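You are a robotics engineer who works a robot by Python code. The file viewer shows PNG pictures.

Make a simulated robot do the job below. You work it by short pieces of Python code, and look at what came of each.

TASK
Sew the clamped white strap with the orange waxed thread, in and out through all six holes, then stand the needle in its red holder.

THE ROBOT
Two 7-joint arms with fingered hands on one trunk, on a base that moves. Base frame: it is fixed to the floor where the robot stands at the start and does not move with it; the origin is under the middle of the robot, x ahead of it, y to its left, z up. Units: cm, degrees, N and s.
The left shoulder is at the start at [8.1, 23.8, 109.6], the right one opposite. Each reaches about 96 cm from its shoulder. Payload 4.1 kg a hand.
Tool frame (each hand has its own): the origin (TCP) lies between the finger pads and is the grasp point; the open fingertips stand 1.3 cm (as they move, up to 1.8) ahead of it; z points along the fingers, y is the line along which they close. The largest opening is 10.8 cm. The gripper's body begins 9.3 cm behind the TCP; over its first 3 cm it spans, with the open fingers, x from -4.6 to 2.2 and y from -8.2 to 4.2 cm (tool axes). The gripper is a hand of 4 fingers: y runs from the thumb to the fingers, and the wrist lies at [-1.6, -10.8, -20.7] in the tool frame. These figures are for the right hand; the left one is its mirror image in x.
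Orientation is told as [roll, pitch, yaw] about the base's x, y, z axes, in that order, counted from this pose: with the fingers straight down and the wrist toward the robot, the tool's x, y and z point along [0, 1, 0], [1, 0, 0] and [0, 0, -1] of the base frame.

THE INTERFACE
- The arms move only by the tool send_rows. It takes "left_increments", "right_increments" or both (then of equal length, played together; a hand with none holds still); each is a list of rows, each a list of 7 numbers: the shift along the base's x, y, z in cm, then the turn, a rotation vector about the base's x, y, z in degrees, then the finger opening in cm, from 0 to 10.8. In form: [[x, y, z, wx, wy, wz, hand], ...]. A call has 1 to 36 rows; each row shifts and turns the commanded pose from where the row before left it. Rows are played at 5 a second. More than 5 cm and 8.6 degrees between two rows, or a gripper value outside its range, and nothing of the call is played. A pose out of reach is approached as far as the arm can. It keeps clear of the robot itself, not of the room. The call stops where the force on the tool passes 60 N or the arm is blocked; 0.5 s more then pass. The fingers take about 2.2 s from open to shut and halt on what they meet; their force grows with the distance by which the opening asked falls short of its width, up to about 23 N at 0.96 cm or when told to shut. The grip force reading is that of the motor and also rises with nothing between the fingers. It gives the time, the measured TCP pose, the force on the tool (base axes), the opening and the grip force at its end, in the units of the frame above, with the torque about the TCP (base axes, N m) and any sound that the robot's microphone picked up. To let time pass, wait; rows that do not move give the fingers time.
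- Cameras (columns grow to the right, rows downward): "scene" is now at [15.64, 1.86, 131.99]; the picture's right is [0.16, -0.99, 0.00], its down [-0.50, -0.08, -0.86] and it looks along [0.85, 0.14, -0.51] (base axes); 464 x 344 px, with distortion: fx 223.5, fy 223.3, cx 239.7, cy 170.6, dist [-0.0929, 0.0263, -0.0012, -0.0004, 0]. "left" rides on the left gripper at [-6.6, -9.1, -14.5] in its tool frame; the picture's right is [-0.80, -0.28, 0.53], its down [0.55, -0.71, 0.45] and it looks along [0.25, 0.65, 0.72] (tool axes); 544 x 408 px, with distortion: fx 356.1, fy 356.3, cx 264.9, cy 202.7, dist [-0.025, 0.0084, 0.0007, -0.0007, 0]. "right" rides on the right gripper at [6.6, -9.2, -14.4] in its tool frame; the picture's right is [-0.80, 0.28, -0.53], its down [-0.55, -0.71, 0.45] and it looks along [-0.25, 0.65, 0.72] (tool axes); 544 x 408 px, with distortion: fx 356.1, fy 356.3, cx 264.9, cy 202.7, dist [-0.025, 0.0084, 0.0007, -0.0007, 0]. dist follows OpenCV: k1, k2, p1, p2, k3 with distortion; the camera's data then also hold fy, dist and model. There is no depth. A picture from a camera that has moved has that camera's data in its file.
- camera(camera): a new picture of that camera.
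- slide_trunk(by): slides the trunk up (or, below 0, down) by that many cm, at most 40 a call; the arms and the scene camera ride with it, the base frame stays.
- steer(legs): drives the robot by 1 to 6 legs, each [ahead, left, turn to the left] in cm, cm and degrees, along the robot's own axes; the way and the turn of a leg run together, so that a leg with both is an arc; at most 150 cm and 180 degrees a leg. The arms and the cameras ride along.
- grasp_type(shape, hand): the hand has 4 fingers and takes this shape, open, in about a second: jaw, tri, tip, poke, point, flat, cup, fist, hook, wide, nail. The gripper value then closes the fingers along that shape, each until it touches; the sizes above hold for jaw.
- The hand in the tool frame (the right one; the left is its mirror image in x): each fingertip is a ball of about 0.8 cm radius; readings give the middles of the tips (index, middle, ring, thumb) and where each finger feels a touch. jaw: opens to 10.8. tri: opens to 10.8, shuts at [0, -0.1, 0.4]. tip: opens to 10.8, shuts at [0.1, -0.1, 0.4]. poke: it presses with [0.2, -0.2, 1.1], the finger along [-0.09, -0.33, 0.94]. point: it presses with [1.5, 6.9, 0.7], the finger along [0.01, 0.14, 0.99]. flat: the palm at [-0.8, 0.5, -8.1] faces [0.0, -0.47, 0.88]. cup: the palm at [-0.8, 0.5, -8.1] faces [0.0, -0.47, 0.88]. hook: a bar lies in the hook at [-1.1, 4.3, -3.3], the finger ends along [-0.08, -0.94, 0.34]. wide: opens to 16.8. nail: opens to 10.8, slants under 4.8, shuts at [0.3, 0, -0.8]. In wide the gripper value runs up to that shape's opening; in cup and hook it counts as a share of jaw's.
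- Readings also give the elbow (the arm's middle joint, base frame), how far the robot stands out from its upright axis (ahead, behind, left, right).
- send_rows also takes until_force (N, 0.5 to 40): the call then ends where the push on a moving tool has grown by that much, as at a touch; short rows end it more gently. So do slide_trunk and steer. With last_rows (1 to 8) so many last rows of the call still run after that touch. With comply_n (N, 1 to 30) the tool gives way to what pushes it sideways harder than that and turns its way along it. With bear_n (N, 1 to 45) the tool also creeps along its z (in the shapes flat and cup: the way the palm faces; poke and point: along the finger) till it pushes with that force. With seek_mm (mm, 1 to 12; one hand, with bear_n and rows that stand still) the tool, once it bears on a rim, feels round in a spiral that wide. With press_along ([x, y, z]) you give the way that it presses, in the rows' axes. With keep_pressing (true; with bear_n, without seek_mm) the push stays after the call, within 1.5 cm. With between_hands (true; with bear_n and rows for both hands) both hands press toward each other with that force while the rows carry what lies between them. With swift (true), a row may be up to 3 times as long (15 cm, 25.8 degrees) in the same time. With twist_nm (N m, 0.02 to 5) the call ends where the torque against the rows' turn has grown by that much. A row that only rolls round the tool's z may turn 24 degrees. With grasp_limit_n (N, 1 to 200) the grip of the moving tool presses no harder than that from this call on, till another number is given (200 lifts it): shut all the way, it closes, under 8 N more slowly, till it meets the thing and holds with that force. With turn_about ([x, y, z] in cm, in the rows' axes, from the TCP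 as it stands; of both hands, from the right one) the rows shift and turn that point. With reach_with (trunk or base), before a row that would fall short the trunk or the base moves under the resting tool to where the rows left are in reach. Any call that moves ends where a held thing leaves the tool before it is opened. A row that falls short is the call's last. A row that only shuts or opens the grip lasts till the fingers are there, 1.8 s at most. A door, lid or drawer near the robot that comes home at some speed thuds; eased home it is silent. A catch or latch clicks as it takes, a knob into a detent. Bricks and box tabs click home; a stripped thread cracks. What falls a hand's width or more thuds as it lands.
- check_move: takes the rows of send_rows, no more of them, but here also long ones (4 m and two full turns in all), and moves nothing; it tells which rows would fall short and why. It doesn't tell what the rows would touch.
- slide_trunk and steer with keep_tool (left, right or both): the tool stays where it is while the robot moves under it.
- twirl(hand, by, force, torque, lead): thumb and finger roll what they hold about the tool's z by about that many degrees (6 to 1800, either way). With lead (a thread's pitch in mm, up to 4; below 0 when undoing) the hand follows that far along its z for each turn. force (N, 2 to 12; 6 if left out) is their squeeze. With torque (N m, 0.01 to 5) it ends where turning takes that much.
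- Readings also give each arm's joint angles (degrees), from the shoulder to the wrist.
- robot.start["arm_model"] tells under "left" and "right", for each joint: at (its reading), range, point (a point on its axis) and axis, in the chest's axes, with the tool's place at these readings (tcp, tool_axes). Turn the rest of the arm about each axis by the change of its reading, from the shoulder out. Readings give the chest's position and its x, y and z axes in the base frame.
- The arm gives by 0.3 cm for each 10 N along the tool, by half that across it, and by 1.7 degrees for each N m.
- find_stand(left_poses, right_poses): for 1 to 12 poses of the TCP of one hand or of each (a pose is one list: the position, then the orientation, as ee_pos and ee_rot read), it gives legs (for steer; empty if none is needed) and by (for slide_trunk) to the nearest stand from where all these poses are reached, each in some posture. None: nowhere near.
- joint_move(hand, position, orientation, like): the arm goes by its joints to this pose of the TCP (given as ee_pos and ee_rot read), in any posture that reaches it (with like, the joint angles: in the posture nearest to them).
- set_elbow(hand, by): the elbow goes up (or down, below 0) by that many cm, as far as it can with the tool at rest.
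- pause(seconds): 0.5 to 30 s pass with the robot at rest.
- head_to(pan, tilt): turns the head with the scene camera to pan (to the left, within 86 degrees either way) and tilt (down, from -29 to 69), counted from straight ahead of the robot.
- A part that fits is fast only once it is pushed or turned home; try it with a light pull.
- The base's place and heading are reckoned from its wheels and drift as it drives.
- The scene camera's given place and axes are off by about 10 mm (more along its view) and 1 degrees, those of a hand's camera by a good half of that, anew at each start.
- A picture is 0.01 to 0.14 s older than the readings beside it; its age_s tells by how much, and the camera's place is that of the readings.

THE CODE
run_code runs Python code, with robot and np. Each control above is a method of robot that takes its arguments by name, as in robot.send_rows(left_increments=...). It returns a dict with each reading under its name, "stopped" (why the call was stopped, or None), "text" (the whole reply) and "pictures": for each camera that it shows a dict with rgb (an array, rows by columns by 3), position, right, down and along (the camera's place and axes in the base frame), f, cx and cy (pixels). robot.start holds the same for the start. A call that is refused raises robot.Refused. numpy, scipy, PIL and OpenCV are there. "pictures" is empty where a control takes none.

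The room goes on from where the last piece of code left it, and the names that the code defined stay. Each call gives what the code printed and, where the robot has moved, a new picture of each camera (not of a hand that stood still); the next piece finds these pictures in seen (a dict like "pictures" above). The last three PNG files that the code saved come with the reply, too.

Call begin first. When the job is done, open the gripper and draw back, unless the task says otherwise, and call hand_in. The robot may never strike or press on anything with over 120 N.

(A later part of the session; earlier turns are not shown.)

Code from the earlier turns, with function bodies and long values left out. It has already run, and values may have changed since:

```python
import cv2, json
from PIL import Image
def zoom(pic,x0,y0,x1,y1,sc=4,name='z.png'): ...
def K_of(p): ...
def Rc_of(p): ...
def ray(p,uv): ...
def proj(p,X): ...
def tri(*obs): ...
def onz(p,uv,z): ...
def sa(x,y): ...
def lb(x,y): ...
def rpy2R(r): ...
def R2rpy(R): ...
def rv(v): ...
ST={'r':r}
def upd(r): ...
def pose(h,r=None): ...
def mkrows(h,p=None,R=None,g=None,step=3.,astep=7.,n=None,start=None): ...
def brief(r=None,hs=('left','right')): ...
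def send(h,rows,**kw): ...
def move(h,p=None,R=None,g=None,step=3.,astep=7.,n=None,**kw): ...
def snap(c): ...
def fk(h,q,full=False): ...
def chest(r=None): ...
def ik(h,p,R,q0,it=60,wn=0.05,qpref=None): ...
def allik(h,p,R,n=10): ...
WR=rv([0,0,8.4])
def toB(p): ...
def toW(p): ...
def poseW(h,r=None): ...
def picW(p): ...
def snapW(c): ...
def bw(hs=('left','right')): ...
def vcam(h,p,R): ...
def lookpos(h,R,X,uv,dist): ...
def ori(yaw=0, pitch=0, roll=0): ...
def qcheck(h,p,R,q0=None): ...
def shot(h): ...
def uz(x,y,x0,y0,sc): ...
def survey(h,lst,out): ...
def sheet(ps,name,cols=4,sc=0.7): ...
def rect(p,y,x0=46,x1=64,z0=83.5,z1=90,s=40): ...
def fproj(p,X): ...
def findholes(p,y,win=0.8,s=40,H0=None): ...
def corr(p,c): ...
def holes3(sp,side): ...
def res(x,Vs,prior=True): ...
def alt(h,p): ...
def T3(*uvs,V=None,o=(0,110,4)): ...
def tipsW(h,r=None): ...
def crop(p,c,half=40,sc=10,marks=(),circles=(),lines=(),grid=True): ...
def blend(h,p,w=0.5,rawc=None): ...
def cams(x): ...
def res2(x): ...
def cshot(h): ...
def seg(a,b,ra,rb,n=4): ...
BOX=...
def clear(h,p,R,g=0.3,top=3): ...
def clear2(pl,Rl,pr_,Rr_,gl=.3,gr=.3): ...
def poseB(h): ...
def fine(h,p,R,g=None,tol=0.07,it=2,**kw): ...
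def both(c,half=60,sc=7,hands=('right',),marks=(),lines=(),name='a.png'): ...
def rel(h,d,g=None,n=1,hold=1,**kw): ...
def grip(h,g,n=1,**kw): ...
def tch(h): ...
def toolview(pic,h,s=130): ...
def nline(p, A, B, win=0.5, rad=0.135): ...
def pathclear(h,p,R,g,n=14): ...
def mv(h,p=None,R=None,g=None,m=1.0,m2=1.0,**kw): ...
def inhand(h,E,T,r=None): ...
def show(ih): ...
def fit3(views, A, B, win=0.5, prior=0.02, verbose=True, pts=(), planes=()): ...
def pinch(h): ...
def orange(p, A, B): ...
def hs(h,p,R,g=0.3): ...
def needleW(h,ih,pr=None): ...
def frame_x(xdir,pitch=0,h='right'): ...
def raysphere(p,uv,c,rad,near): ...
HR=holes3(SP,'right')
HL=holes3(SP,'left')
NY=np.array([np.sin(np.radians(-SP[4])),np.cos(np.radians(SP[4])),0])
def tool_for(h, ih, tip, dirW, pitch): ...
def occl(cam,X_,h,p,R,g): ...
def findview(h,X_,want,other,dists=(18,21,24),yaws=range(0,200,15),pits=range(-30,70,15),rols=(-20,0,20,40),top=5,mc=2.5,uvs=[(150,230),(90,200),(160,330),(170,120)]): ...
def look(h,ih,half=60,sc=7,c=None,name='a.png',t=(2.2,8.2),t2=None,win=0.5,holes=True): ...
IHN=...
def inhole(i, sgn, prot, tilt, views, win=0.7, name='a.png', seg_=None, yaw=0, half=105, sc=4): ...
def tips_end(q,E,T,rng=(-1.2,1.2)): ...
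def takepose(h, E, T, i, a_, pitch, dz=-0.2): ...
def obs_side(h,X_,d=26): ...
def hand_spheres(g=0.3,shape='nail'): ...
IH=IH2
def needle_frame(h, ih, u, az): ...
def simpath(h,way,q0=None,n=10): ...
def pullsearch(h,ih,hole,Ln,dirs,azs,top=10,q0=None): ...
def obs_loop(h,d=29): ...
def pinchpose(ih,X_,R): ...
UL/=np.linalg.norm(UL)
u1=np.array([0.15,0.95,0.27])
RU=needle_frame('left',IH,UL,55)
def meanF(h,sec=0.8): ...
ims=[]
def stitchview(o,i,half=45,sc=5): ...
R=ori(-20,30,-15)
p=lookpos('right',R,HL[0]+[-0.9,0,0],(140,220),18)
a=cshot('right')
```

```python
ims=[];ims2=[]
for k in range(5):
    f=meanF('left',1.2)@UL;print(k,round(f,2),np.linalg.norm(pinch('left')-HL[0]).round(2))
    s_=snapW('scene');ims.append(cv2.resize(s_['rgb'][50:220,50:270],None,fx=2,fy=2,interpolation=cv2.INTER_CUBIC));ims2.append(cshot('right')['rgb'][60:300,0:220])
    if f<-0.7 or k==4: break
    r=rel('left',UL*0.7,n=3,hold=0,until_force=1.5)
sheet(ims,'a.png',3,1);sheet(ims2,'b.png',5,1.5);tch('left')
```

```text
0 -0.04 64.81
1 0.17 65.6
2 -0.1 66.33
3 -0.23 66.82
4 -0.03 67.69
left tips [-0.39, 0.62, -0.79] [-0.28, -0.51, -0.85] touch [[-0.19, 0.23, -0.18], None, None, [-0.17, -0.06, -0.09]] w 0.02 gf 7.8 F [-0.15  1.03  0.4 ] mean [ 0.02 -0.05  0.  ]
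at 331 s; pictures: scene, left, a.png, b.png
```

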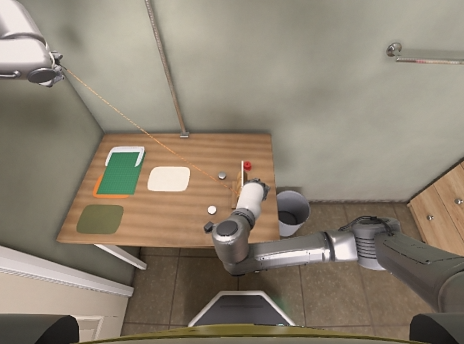

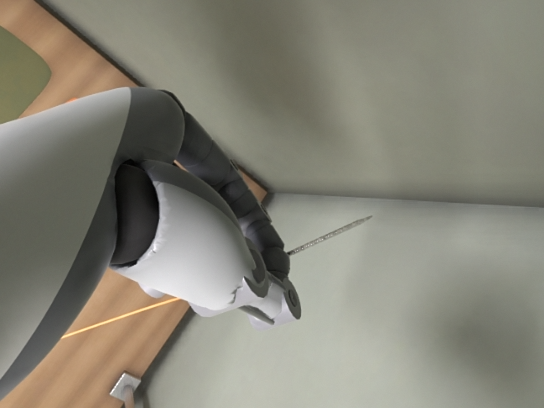

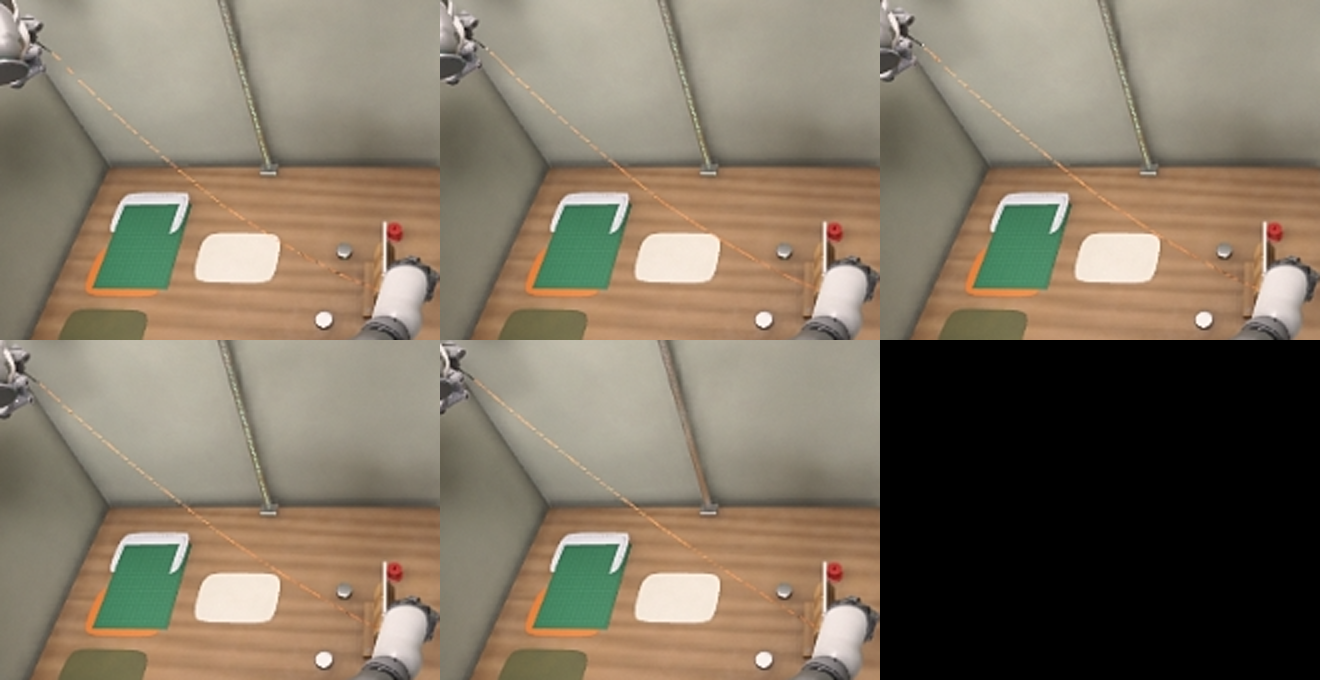

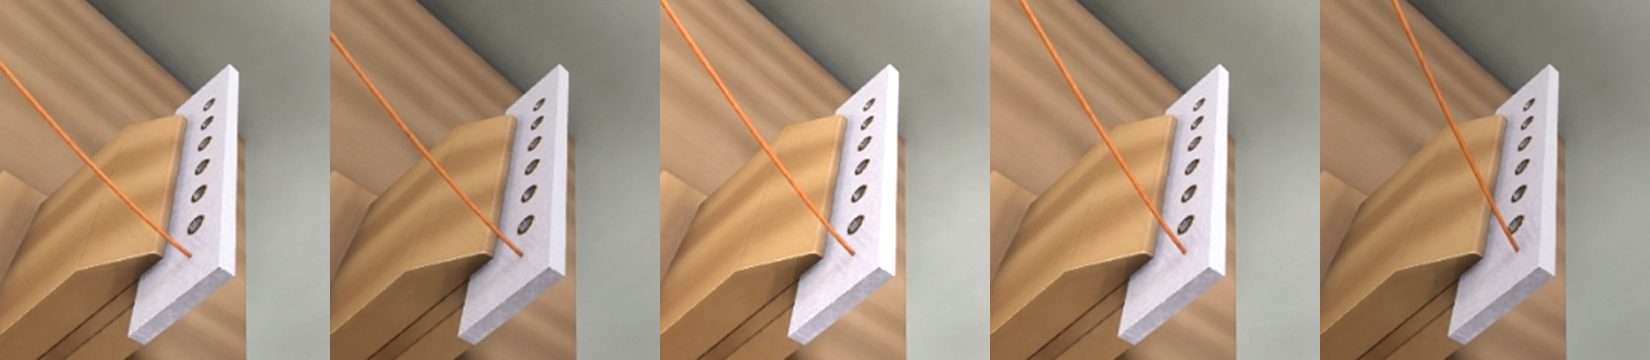

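```python
ims=[]
for Ln in (61,55):
    mv('left',*pinchpose(IH,HL[0]+Ln*UL,RU),step=1.5);ims.append(cshot('right')['rgb'][100:340,0:220])
mv('left',*pinchpose(IH,HL[0]+35*u1,needle_frame('left',IH,u1,30)),step=2);ims.append(cshot('right')['rgb'][100:340,0:220])
mv('left',*pinchpose(IH,HL[0]+[0,22,6],needle_frame('left',IH,[0,1,0],10)),step=2);upd(robot.pause(seconds=1));ims.append(cshot('right')['rgb'][100:340,0:220])
sheet(ims,'b.png',4,2);tch('left')
```

```text
left tips [-0.39, 0.62, -0.79] [-0.27, -0.49, -0.84] touch [[-0.18, 0.21, -0.13], None, None, [-0.19, 0.06, -0.08]] w 0.02 gf 8.5 F [-0.09 -0.59 -0.3 ] mean [-0.23  0.01 -0.22]
at 340 s; pictures: scene, left, b.png
```

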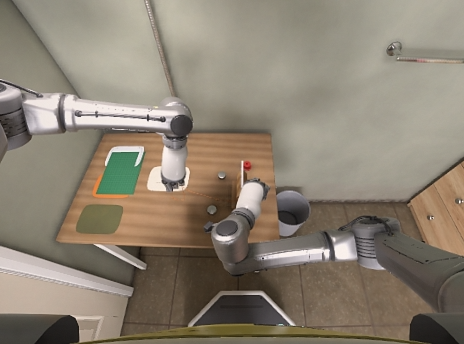

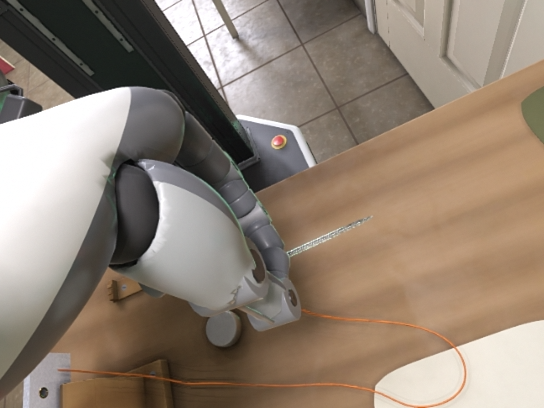

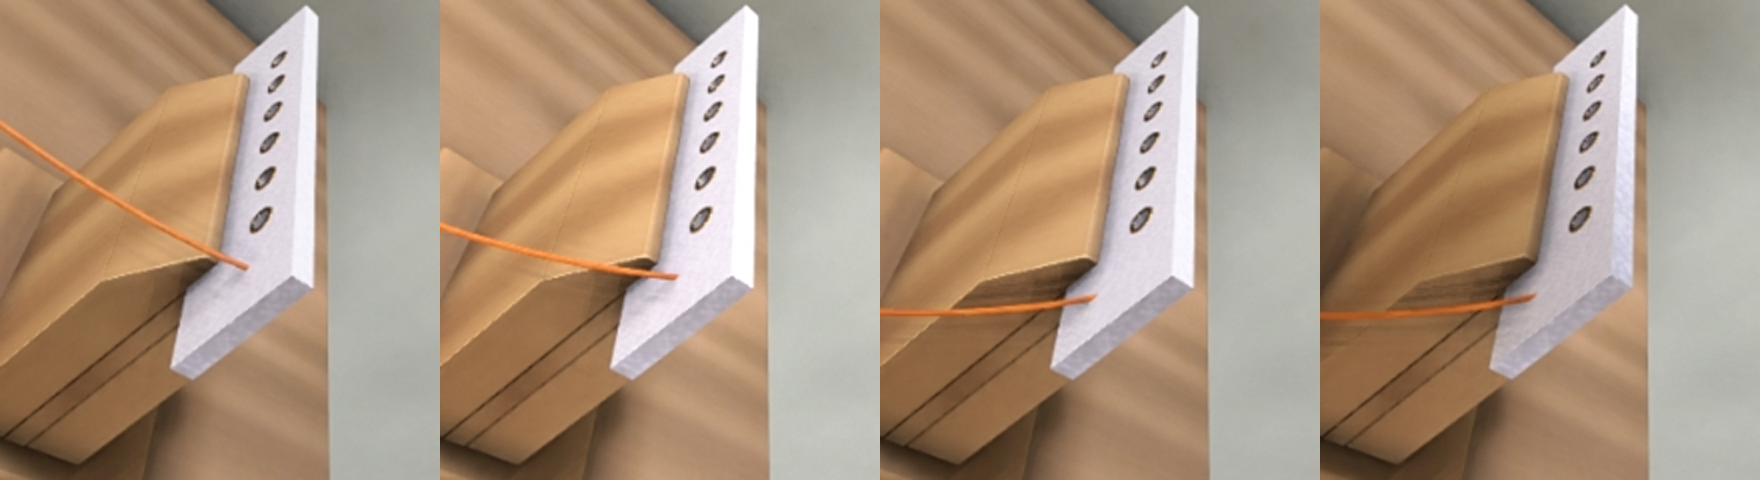

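```python
def obs_top(h,i):
    # h watches from above the needle that the other hand brings
    sg=1 if h=='right' else -1;R=ori(15*sg,-30,20*sg);u=(150,230) if sg>0 else (379.8,230)
    return lookpos(h,R,(HL if h=='right' else HR)[i]+sg*NY*3,u,24.5),R
mv('right',[48,-10,94],ori(0,5,5));po,Ro=obs_top('right',0);print(po,qcheck('right',po,Ro));mv('right',po+[0,-3,1],Ro)
mv('left',[52,19,93],ori(-95,10,0),step=2,astep=6);tch('left')
pre=tool_for('left',IH,HL[0]+NY*2.0,-NY,25);mv('left',pre[0]+[0,5,2],pre[1],step=2,astep=6);mv('left',*pre,step=1.5);mv('right',po,Ro);bw();tch('left')
ih2,E1,T1,a,b=look('left',IH,t=(4.4,8.1))
```

```text
[54.49 -4.26 92.36] (array([ 50.,  37., -67., 101.,  67., -65.,  54.]), np.float64(0.0), 43, array([ 37.75, -40.62, 118.54]))
left tips [-0.39, 0.62, -0.79] [-0.27, -0.49, -0.84] touch [[-0.18, 0.23, -0.22], None, None, [-0.11, 0.07, -0.17]] w 0.02 gf 7.9 F [ 0.35 -0.36 -0.2 ] mean None
t 354.7 stopped: None
  left [51.29  7.79 87.17] [-11.5 -24.8   2.5] F [0.41 0.75 0.2 ] w 0.02 gf 17.8 q [-8.4, 10.5, -39.0, 104.8, -39.6, -40.9, 61.4] el [ 3.53 28.71 98.5 ]
  right [54.6  -4.29 92.31] [22.4 28.  26. ] F [ 0.24 -0.44  0.  ] w 1.35 gf 0.0 q [45.8, 34.9, -60.8, 100.9, 62.9, -71.1, 51.9] el [ 36.27 -39.68 116.22]
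  >> ["right joints allow a turn about the tool's z of: [140.0, -110.0]"]
left tips [-0.29, 0.4, -0.73] [-0.23, -0.52, -0.89] touch None w 0.02 gf 17.8 F [0.41 0.75 0.2 ] mean None
  view 3.4 [-0.14  0.39];  view 6.5 [ 0.45 -0.19];
  view 3.5 [-0.15  0.04];  view 7.2 [ 0.2  -0.05];
c [-0.31  0.22  0.44] d [-1.   -0.05 -0.04] s 4.97 ang 2.4 yaw -2.9 tip [51.14  2.57 87.9 ] dir [-0.1  -0.98  0.2 ]
at 355 s; pictures: scene, right, left, a.png
```

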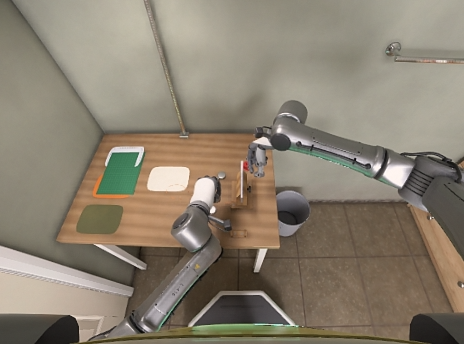

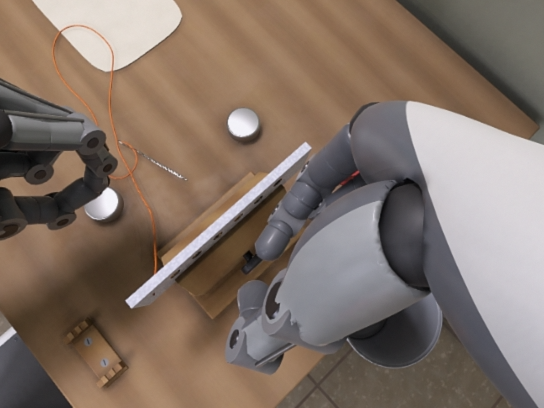

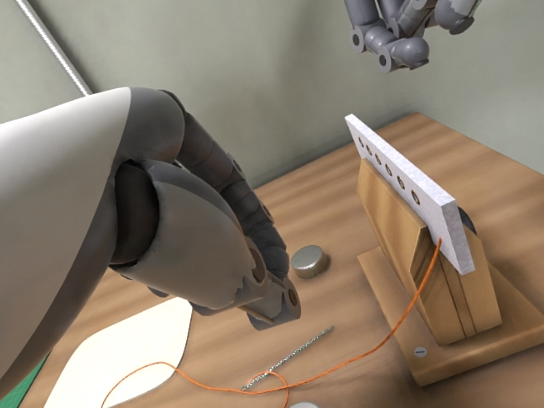

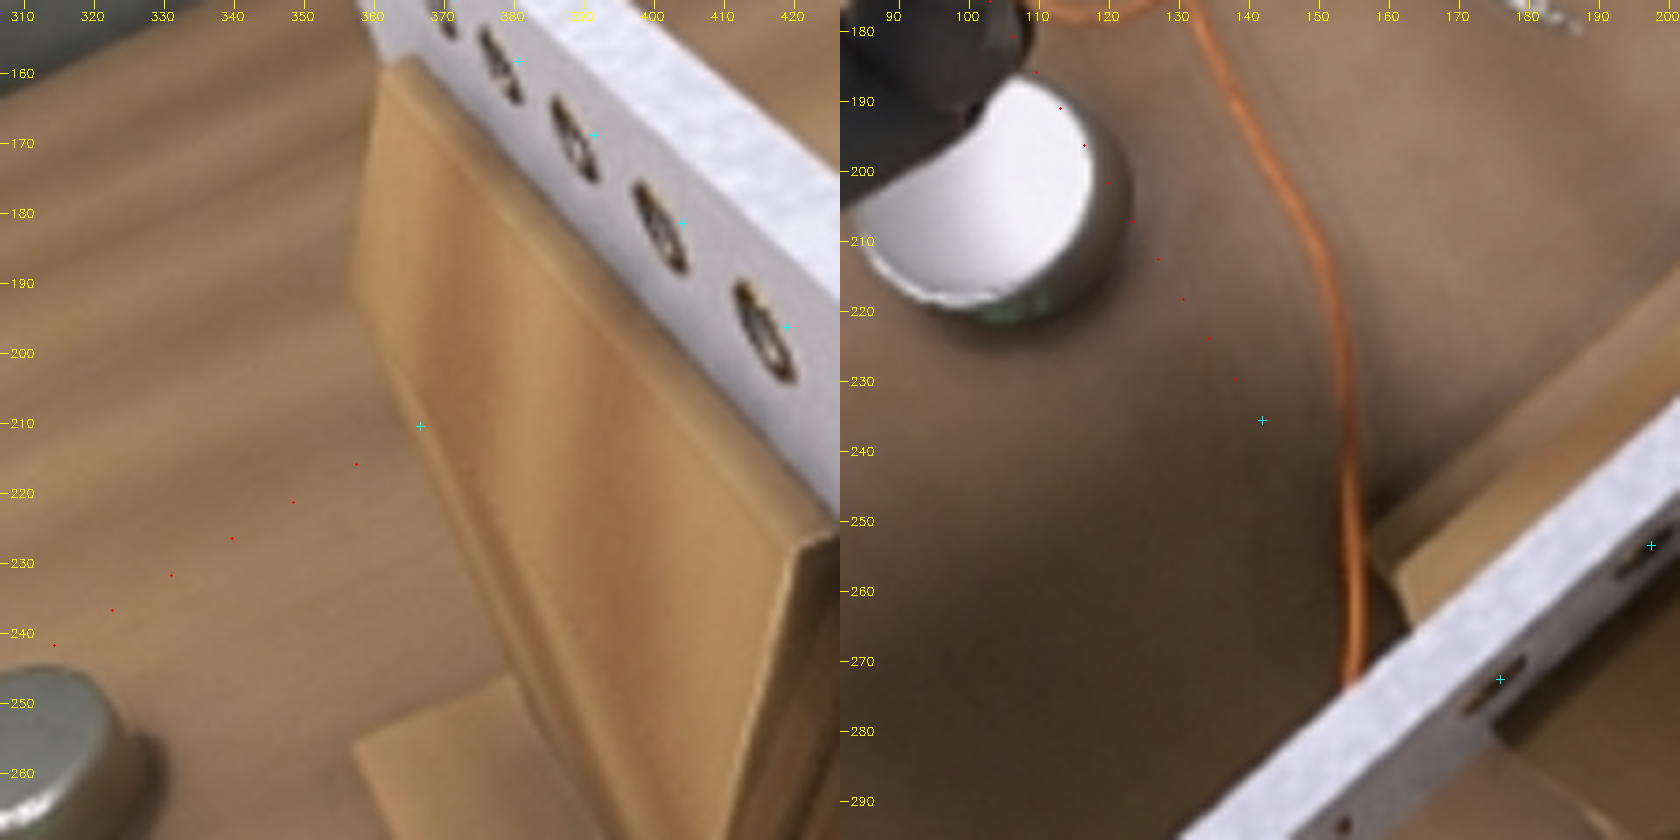

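```python
print(ST['r']['text'][-400:])
Tg,e1=tri((a,(333,326.5)),(b,(187,180)));Eg,e2=tri((a,(243,389.5)),(b,(118,141)));print(Tg,e1,Eg,e2,np.linalg.norm(Tg-Eg))
grip('left',1.3,1,grasp_limit_n=8)
sheet([crop(a,(275,355),60,7),crop(b,(140,160),60,7)],'a.png',2,1)
```

```text
00.9, 62.9, -71.1, 51.9]
right_elbow: [61.01, -14.44, 116.22]
right joints allow a turn about the tool's z of: [140.0, -110.0]
trunk travel left (down, up): [-87.1, 6.9]
robot x, y, heading: [19.32, 19.51, 8.4]
stands out: [64.2, 28.9, 36.1, 47.1]
chest position: [19.68, 19.53, 136.38]
chest axes: [[0.9894, 0.1455, -0.0031], [-0.1455, 0.9894, 0.0], [0.003, 0.0004, 1.0]]
head pan, tilt: [0.0, 55.1]
[56.45  7.58 76.13] [0.14, 0.14] [54.05 15.42 76.27] [0.09, 0.09] 8.203725334263202
at 358 s; pictures: scene, left, a.png
```

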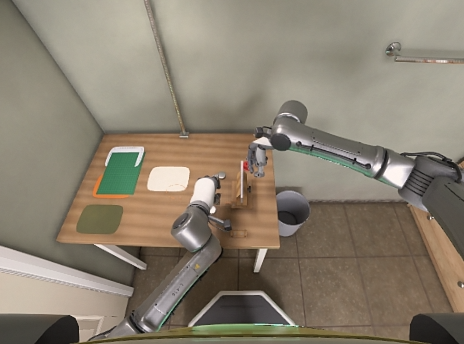

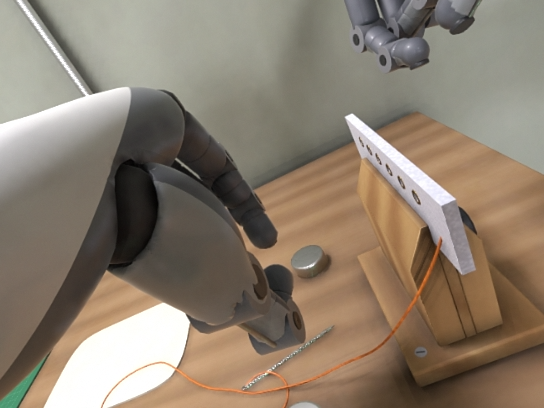

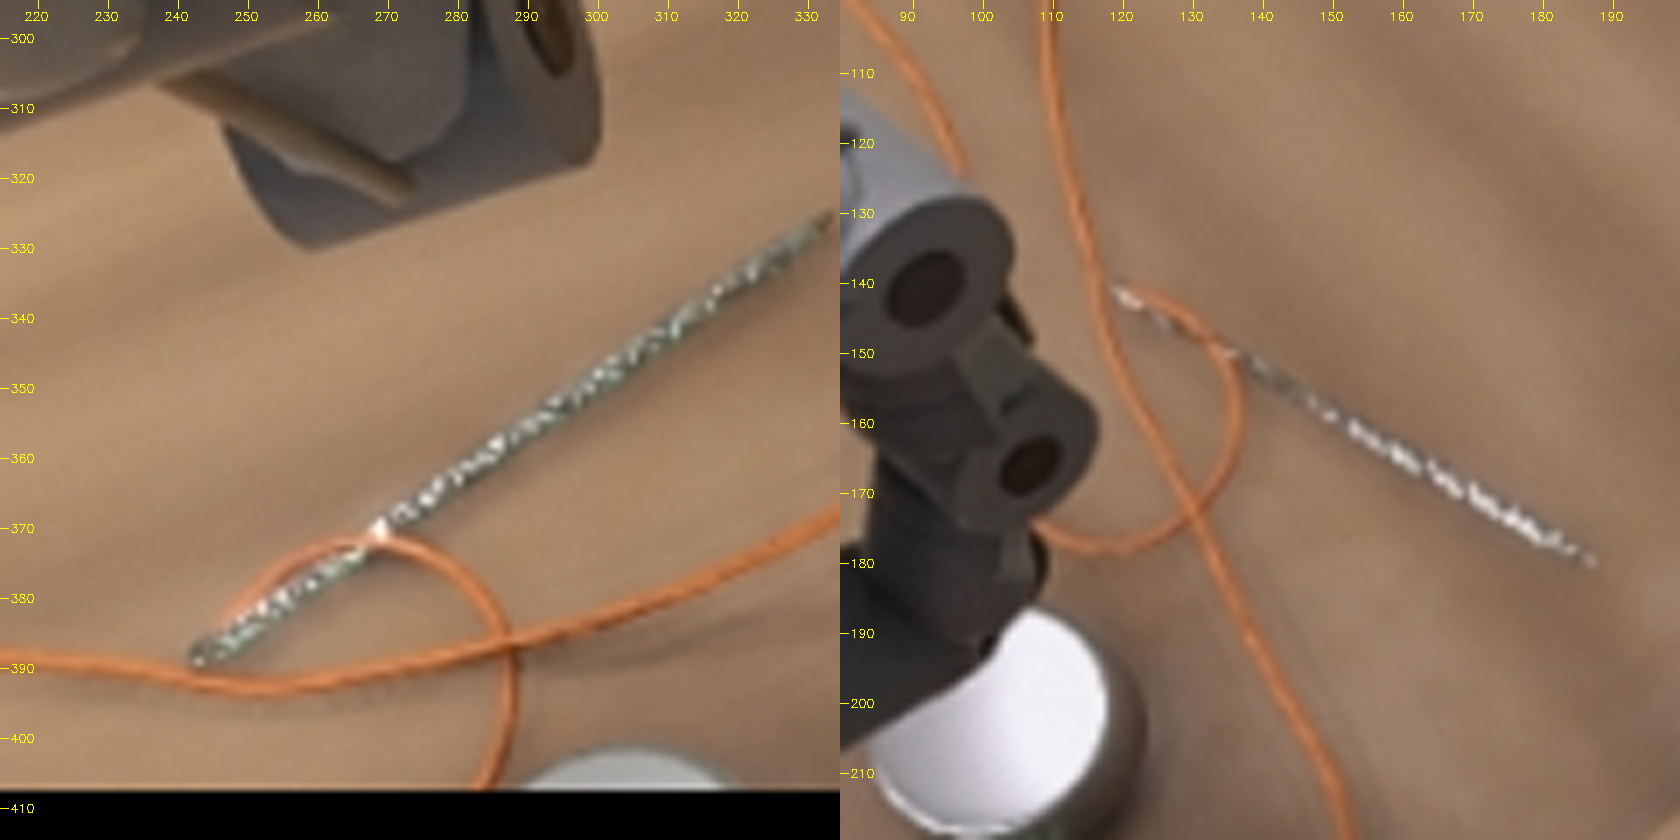

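```python
w1=onz(b,(101,201),77.4);w2=onz(b,(243,123),77.4);print(w1,w2,onz(a,(310,256),77.4))
BOX['w1']=(list(w1-[1.6,1.6,1.5]),list(w1+[1.6,1.6,0.1]));BOX['w2']=(list(w2-[1.6,1.6,1.5]),list(w2+[1.6,1.6,0.1]))
Eg[2]=Tg[2]=76.14;d=(Tg-Eg)/np.linalg.norm(Tg-Eg);E1,T1=fit3([(a,2.8,8.0),(b,2.8,8.0)],Tg-8.5*d,Tg,win=0.3,planes=[(np.array([0,0,1.]),0.5)]);print(E1,T1)
d=(T1-E1)/8.5;d[2]=0;gp=T1-4.9*d;Rp=frame_x(-d,0);pp=gp-Rp@np.array([-0.28,0,0]);pp[2]=76.5
print(R2rpy(Rp),pp,clear('left',pp,Rp,1.3),qcheck('left',pp,Rp))
mv('right',po+[0,-4,2],Ro)
mv('left',pp+[0,0,8],Rp,step=2);mv('left',pp+[0,0,1.5],Rp,step=1.5,m=0.5);print(fine('left',pp+[0,0,1.5],Rp));bw(['left'])
a=cshot('left');E2,T2=fit3([(a,5.2,8.0)],E1,T1,win=0.3,planes=[(np.array([0,0,1.]),0.5)],pts=[(gp,0.05)]);print(E2,T2)
Image.fromarray(crop(a,fproj(a,gp+d*1.5)[0],80,5,lines=[(E1,T1)],marks=[gp])).save('a.png')
```

```text
[49.09 10.99 77.4 ] [64.35  7.67 77.4 ] [64.36  7.62 77.4 ]
  view 18.8 [0.19 0.13];  view 19.4 [ 0.   -0.09];
  view 19.0 [-0.01  0.  ];  view 19.2 [ 0.01 -0.01];
[53.97 15.71 76.45] [56.3   7.53 76.46]
[ 0.    0.   15.93] [54.88 12.52 76.5 ] [(-0.22, 'w1'), (0.45, 'table'), (2.25, 'strap')] (array([  9.,  11., -41.,  86., -20., -68.,  66.]), np.float64(0.0), 34, array([15.41, 28.57, 99.23]))
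[-0.04  0.03 -0.04]
t 362.4 stopped: None
  left [54.9  12.47 78.05] [ 0.2 -0.2 15.8] F [-0.61 -0.01  0.7 ] w 1.32 gf 0.0 q [9.0, 11.6, -42.0, 89.8, -19.2, -70.7, 65.7] el [15.41 29.52 99.23]
  >> ["left joints allow a turn about the tool's z of: [270.0, -50.0]"]
  view 24.2 [0.05 0.09];
  view 24.3 [0. 0.];
[53.93 15.7  76.47] [56.4   7.56 76.47]
at 362 s; pictures: scene, right, left, a.png
```

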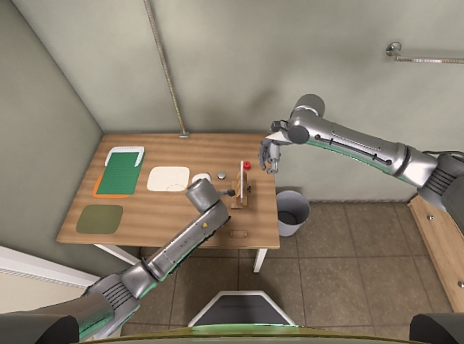

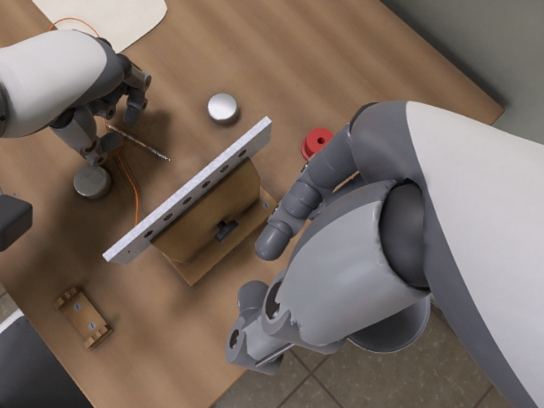

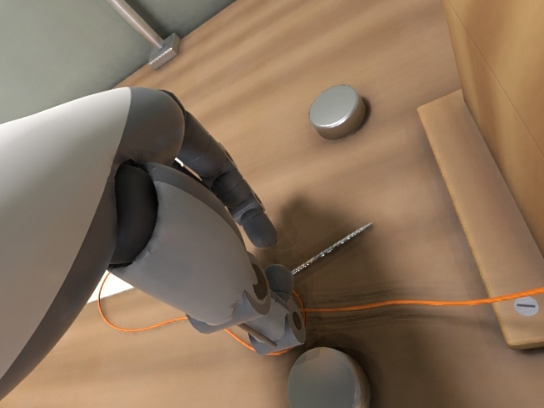

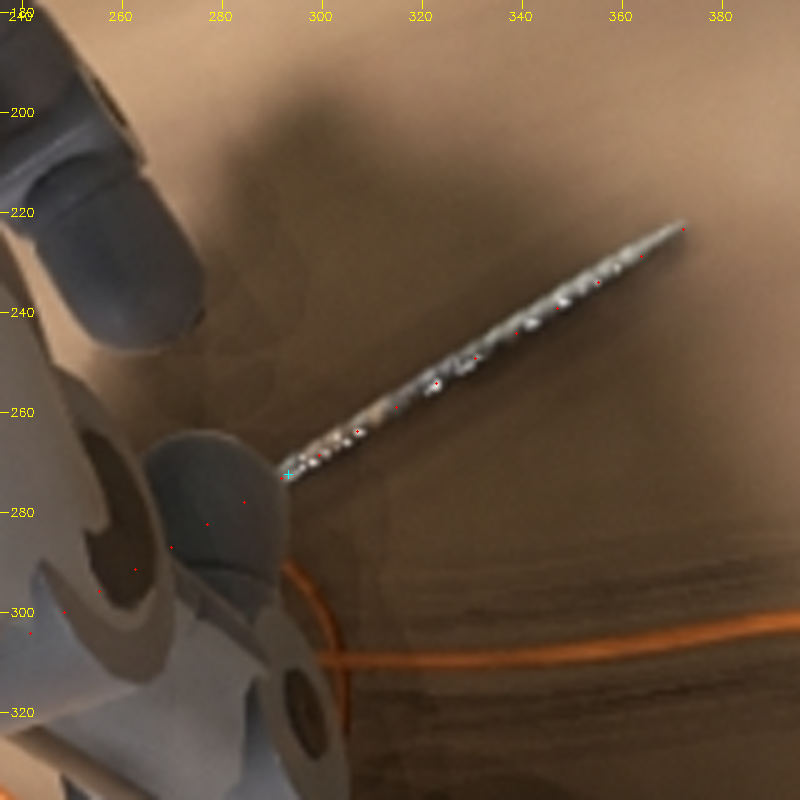

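```python
b=cshot('right')
Ta=onz(a,(372.3,222.3),76.14);Ma=onz(a,(294,271.5),76.14);print(Ta,Ma,onz(b,(169,160),76.14),onz(b,(112,128),76.14))
d=(Ta-Ma)/np.linalg.norm(Ta-Ma);gp=Ta-4.5*d;Rp=frame_x(-d,-3);pp=gp-Rp@np.array([-0.25,-0.03,0]);pp[2]=76.6
mv('left',pp+[0,0,1.0],Rp,g=0.9,m=0,n=2);print(fine('left',pp+[0,0,1.0],Rp,it=1))
r=rel('left',[0,0,-1.6],n=8,hold=0,until_force=2.5);tch('left');bw(['left'])
a=cshot('left');b=cshot('right');sheet([crop(a,fproj(a,gp+d*1.0)[0],70,6,marks=[gp]),crop(b,fproj(b,gp)[0],70,6,marks=[gp])],'a.png',2,1)
```

```text
[56.54  7.59 76.14] [55.14 12.36 76.14] [56.46  7.41 76.14] [54.34 14.55 76.14]
[-0.02  0.11 -0.06]
left tips [-0.34, 1.21, -0.84] [-0.13, -1.33, -0.84] touch [[-0.74, 0.88, 0.11], None, None, None] w 0.93 gf 0.0 F [ 0.97 -0.25  2.  ] mean None
t 365.7 stopped: None
  left [55.29 12.16 76.12] [ 0.   3.1 16.3] F [ 0.97 -0.25  2.  ] w 0.93 gf 0.0 q [12.2, 13.1, -44.6, 86.0, -13.8, -70.6, 68.7] el [ 17.56  29.81 100.1 ]
  >> ["left joints allow a turn about the tool's z of: [90.0, -50.0]"]
at 366 s; pictures: scene, left, a.png
```

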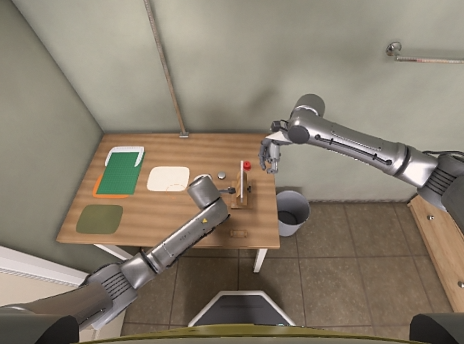

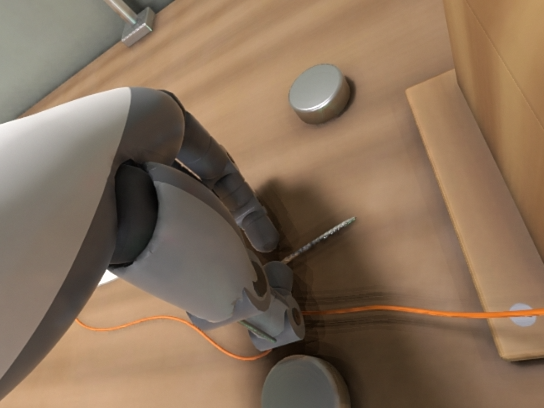

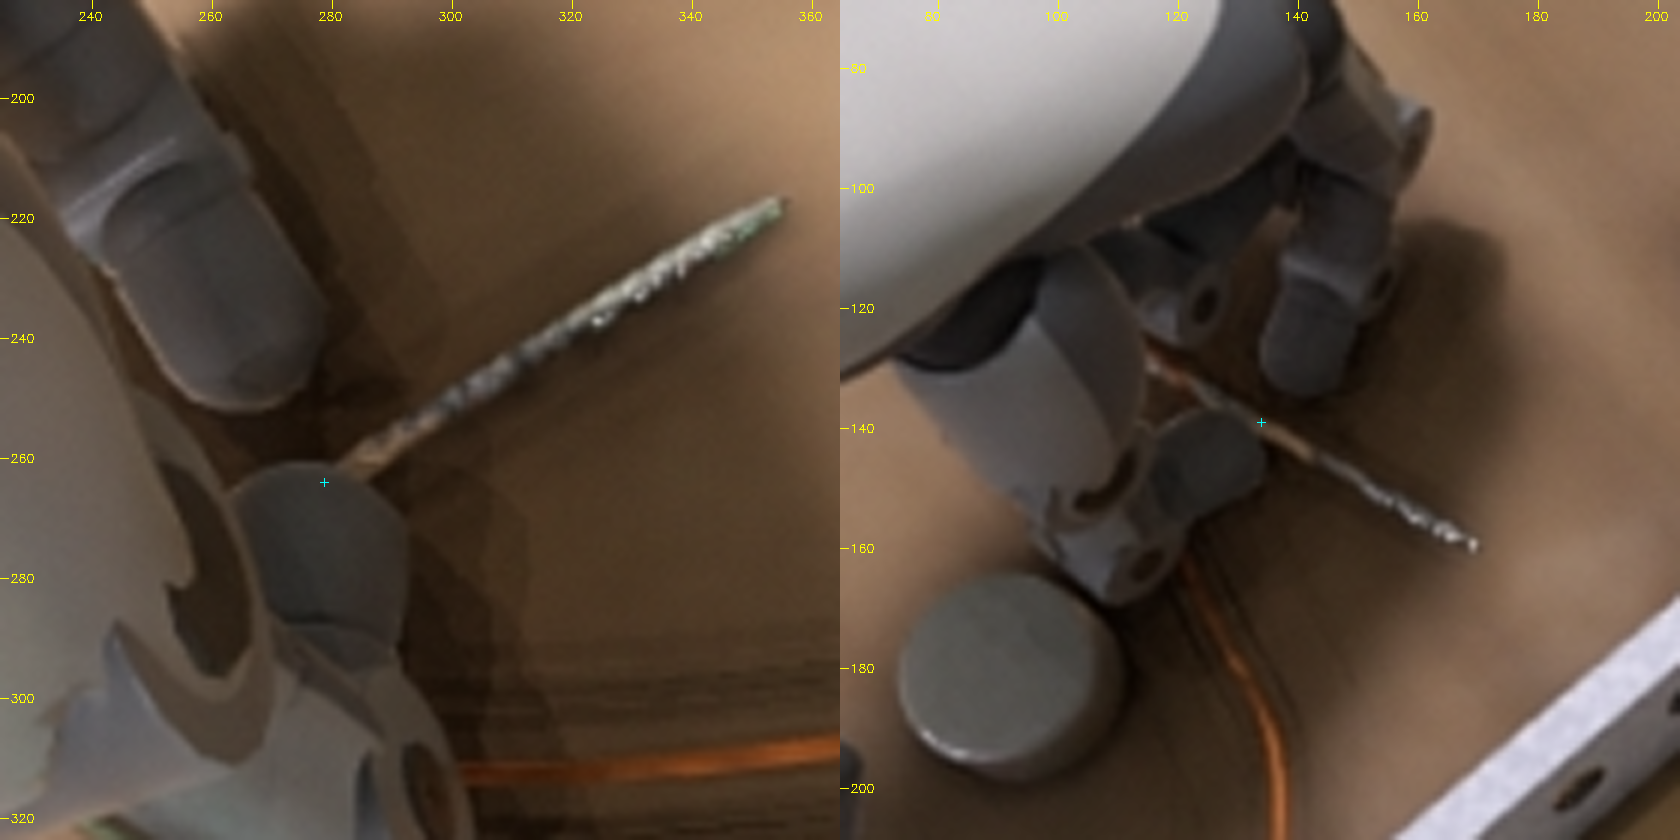

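```python
ihp=dict(c=np.array([-0.25,-0.03,0.0]),d=np.array([-0.99,0,0.14]),s=0);ihp['d']/=np.linalg.norm(ihp['d'])
p,R=tool_for('left',ihp,gp+[0,0,0.2],d,-1);mv('left',p,R,n=3,m=-1)
r=send('left',[[0,0,0,0,0,0,0.9]]*4,bear_n=3);tch('left')
r=send('left',[[0,0,0,0,0,0,0.0]]*5,bear_n=3,grasp_limit_n=5);tch('left');bw(['left'])
r=send('left',[[0,0,0.8,0,0,0,0.0]]*2+[[0,0,0,0,0,0,0]]*2);tch('left')
a=cshot('left');b=cshot('right');sheet([crop(a,fproj(a,gp+d*1.0+[0,0,1.6])[0],70,6),crop(b,fproj(b,gp+[0,0,1.6])[0],70,6)],'a.png',2,1)
```

```text
left tips [-0.35, 1.3, -0.86] [-0.13, -1.33, -0.84] touch [[-0.27, 0.84, 0.01], None, None, None] w 1.0 gf 0.0 F [0.48 0.54 3.3 ] mean [0.5  0.43 0.53]
left tips [-0.45, 0.64, -0.8] [-0.3, -0.53, -0.9] touch [[-0.08, 0.26, -0.07], None, None, [-0.07, -0.02, -0.14]] w 0.01 gf 5.3 F [-0.62  1.3   2.4 ] mean [0.39 0.71 3.54]
t 369.2 stopped: None
  left [55.35 12.04 75.94] [-8.1  1.1 16.4] F [-0.62  1.3   2.4 ] w 0.01 gf 5.3 q [8.6, 14.6, -42.7, 88.0, -14.3, -61.7, 71.6] el [15.28 31.26 99.48]
  >> ["left joints allow a turn about the tool's z of: [360.0, -50.0]"]
left tips [-0.24, 0.62, -0.78] [-0.28, -0.47, -0.77] touch [[-0.12, 0.17, -0.23], None, None, [-0.27, 0.0, -0.05]] w 0.01 gf 3.0 F [ 0.1  -0.01  0.3 ] mean [-0.75  0.4  -0.3 ]
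at 370 s; pictures: scene, left, a.png
```

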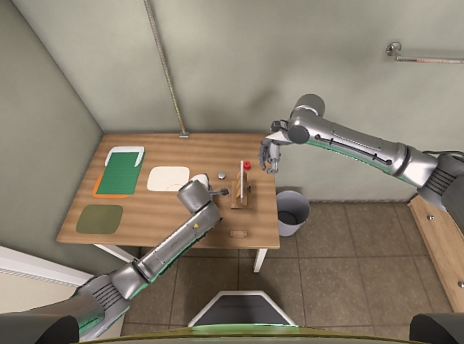

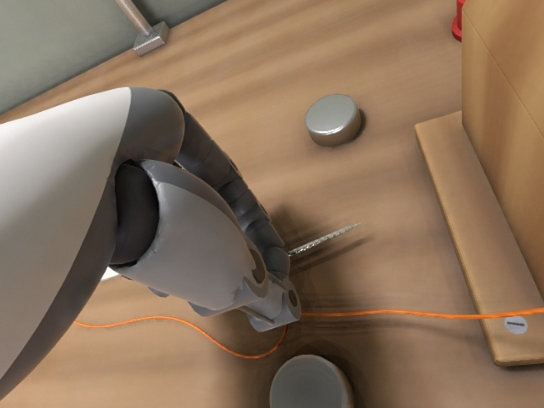

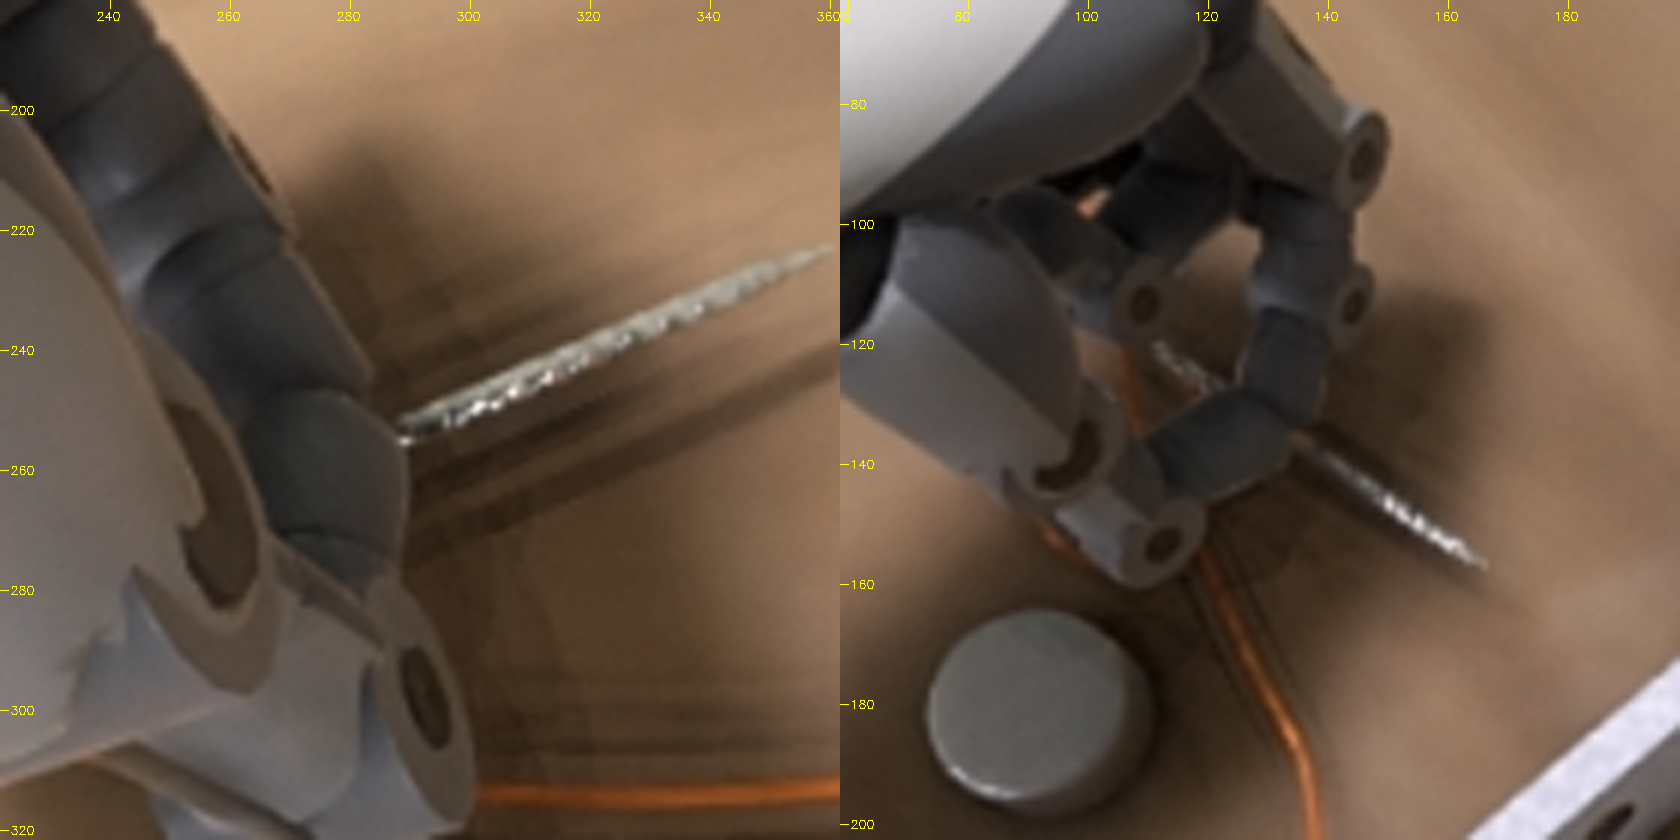

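```python
def held(h):
    t=ST['r'].get(h+'_touch');ok=t is not None and (t[0] is not None or t[3] is not None)
    if not ok: tch(h)
    assert ok,'needle not felt';return ok
grip('left',0,2,grasp_limit_n=8)
rel('left',[0,0,6],n=6,hold=0);held('left')
IH=dict(IHN['left']);IH['s']=4.5;IH['d']=np.array([-0.98,-0.05,0.18]);IH['d']/=np.linalg.norm(IH['d'])
pre=tool_for('left',IH,HL[0]+NY*2.0,-NY,20);mv('left',pre[0]+[0,3,0],pre[1],step=1.5,astep=4);held('left');mv('left',*pre,step=1.0);held('left')
mv('right',po,Ro);bw();tch('left')
ih2,E1,T1,a,b=look('left',IH,t=(5.1,8.1))
```

```text
t 376.9 stopped: None
  left [51.19  6.9  87.11] [-11.4 -19.5   2.4] F [ 0.18 -0.84  0.  ] w 0.01 gf 3.3 q [-0.5, 18.3, -48.0, 107.0, -33.1, -52.8, 69.2] el [ 8.68 33.62 99.5 ]
  right [54.54 -4.09 92.15] [23.  27.9 26.3] F [ 0.27 -0.24 -0.8 ] w 1.35 gf 0.0 q [45.3, 34.8, -60.3, 100.8, 63.1, -70.9, 51.5] el [ 35.8  -39.93 115.68]
  >> ["right joints allow a turn about the tool's z of: [140.0, -100.0]"]
left tips [-0.41, 0.67, -0.78] [-0.34, -0.49, -0.94] touch [[-0.17, 0.15, -0.22], None, None, [-0.07, 0.02, -0.12]] w 0.01 gf 3.3 F [ 0.18 -0.84  0.  ] mean None
  view 19.8 [0.06 0.06];  view 21.6 [0.2 0.3];
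  view 19.9 [0. 0.];  view 21.6 [0.04 0.  ];
c [-0.27  0.18 -0.06] d [-0.97 -0.02  0.23] s 4.50 ang -13.4 yaw -1.0 tip [51.49  2.15 87.1 ] dir [ 0.04 -1.   -0.04]
at 377 s; pictures: scene, right, left, a.png
```

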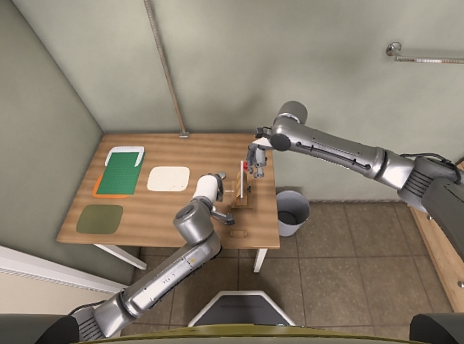

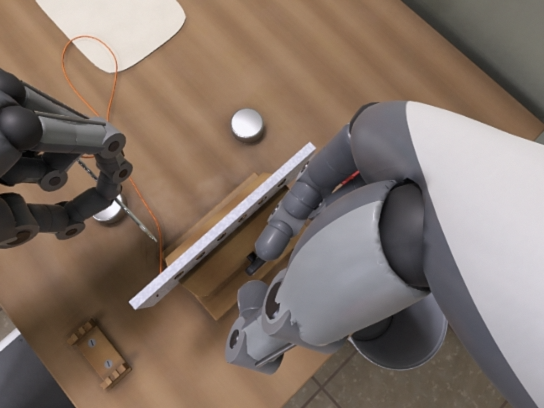

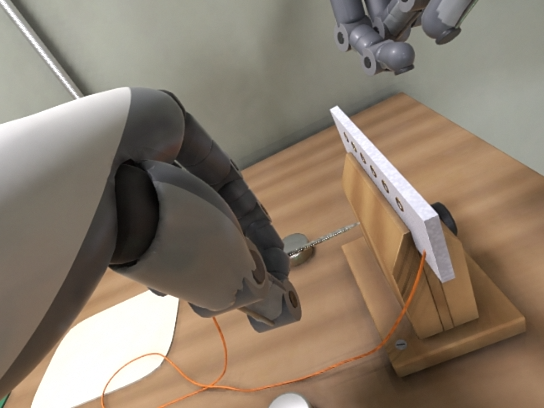

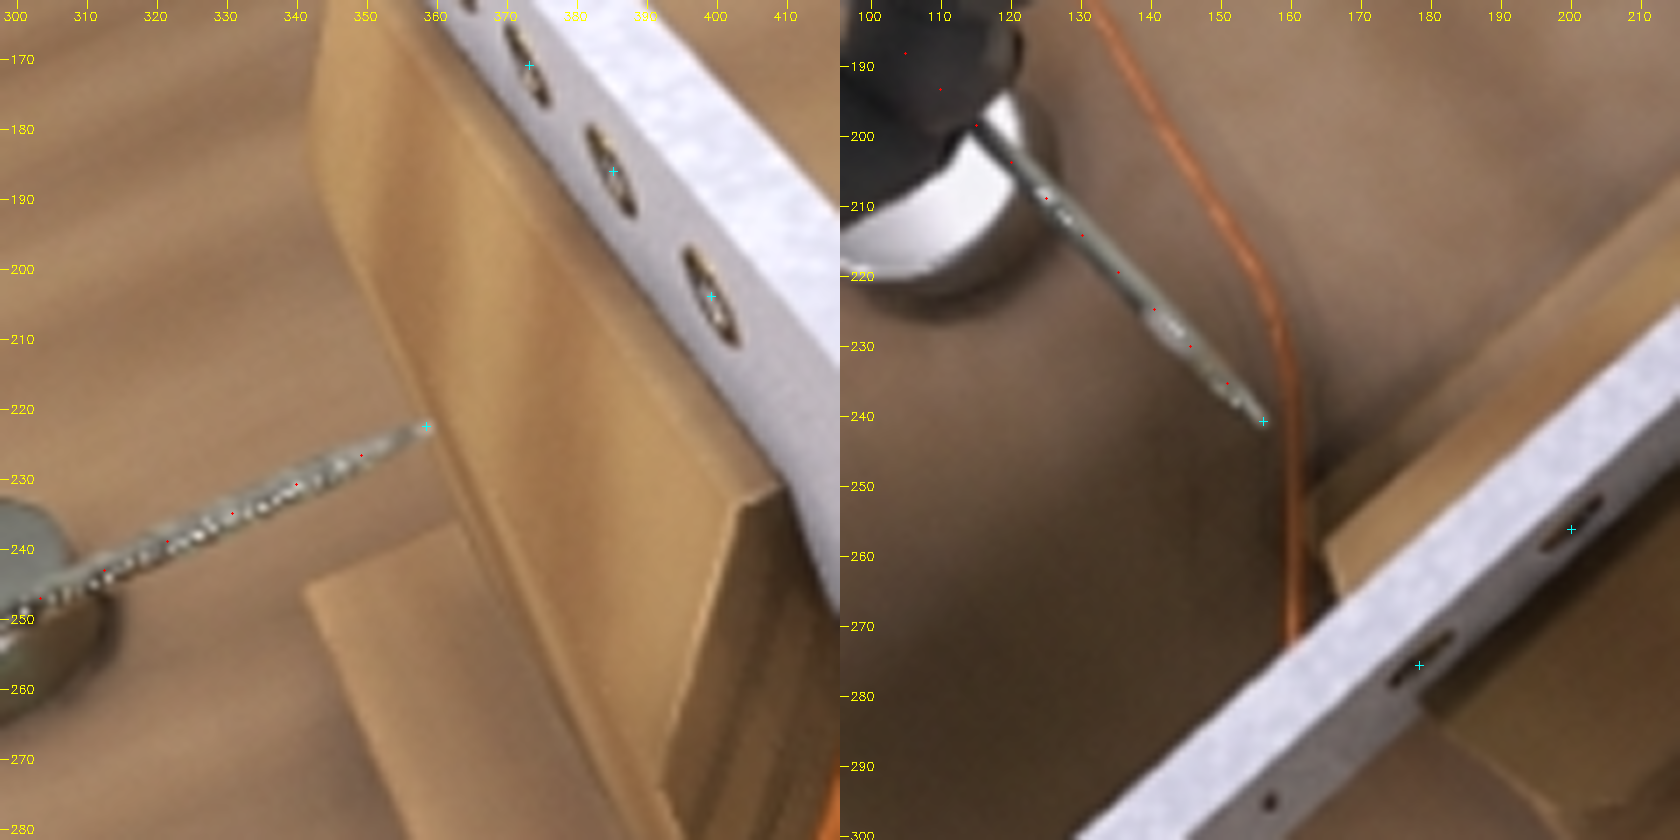

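```python
def align(h,i,ih,E,T,gap=0.6,t=None,t2=None):
    sgn=1 if h=='right' else -1;face=(HR if sgn>0 else HL)[i];tgt=face-sgn*NY*gap
    d=(T-E)/8.5;ax=np.cross(d,sgn*NY);ang=np.degrees(np.arcsin(np.linalg.norm(ax)));w=ax/np.linalg.norm(ax)*ang if ang>1.5 else np.zeros(3)
    p,R=poseW(h);p1=tgt+rv(w)@(p-T);n=max(2,int(np.linalg.norm(p1-p)/0.7)+1)
    send(h,[list(map(float,np.r_[WR@(p1-p)/n,WR@w/n,0]))]*n+[[0]*7]);held(h)
    t0=8.5-ih['s']+1.1
    ih2,E,T,a,b=look(h,ih,half=42,sc=10,t=t or (t0,8.1),t2=t2 or (t0,7.7),win=0.4);print('err',T-tgt)
    return ih2,E,T,T-tgt
IH=ih2;IH,E1,T1,err=align('left',0,IH,E1,T1)
if np.hypot(err[0],err[2])>0.08: IH,E1,T1,err=align('left',0,IH,E1,T1)
```

```text
view 25.6 [-0.02 -0.01];  view 24.0 [-0.09 -0.06];
  view 25.7 [0. 0.];  view 24.0 [-0.02  0.01];
c [-0.27  0.12 -0.09] d [-0.97 -0.01  0.23] s 4.50 ang -13.1 yaw -0.8 tip [51.06  0.57 87.35] dir [-0.02 -1.    0.01]
err [-0.07 -0.12 -0.06]
  view 25.6 [0.   0.01];  view 24.0 [-0.07 -0.06];
  view 25.5 [ 0.01 -0.01];  view 24.0 [-0.01  0.  ];
c [-0.28  0.09 -0.12] d [-0.98 -0.02  0.22] s 4.50 ang -12.5 yaw -1.1 tip [51.16  0.67 87.45] dir [-0.03 -1.    0.02]
err [ 0.03 -0.02  0.05]
at 379 s; pictures: scene, left, a.png
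```

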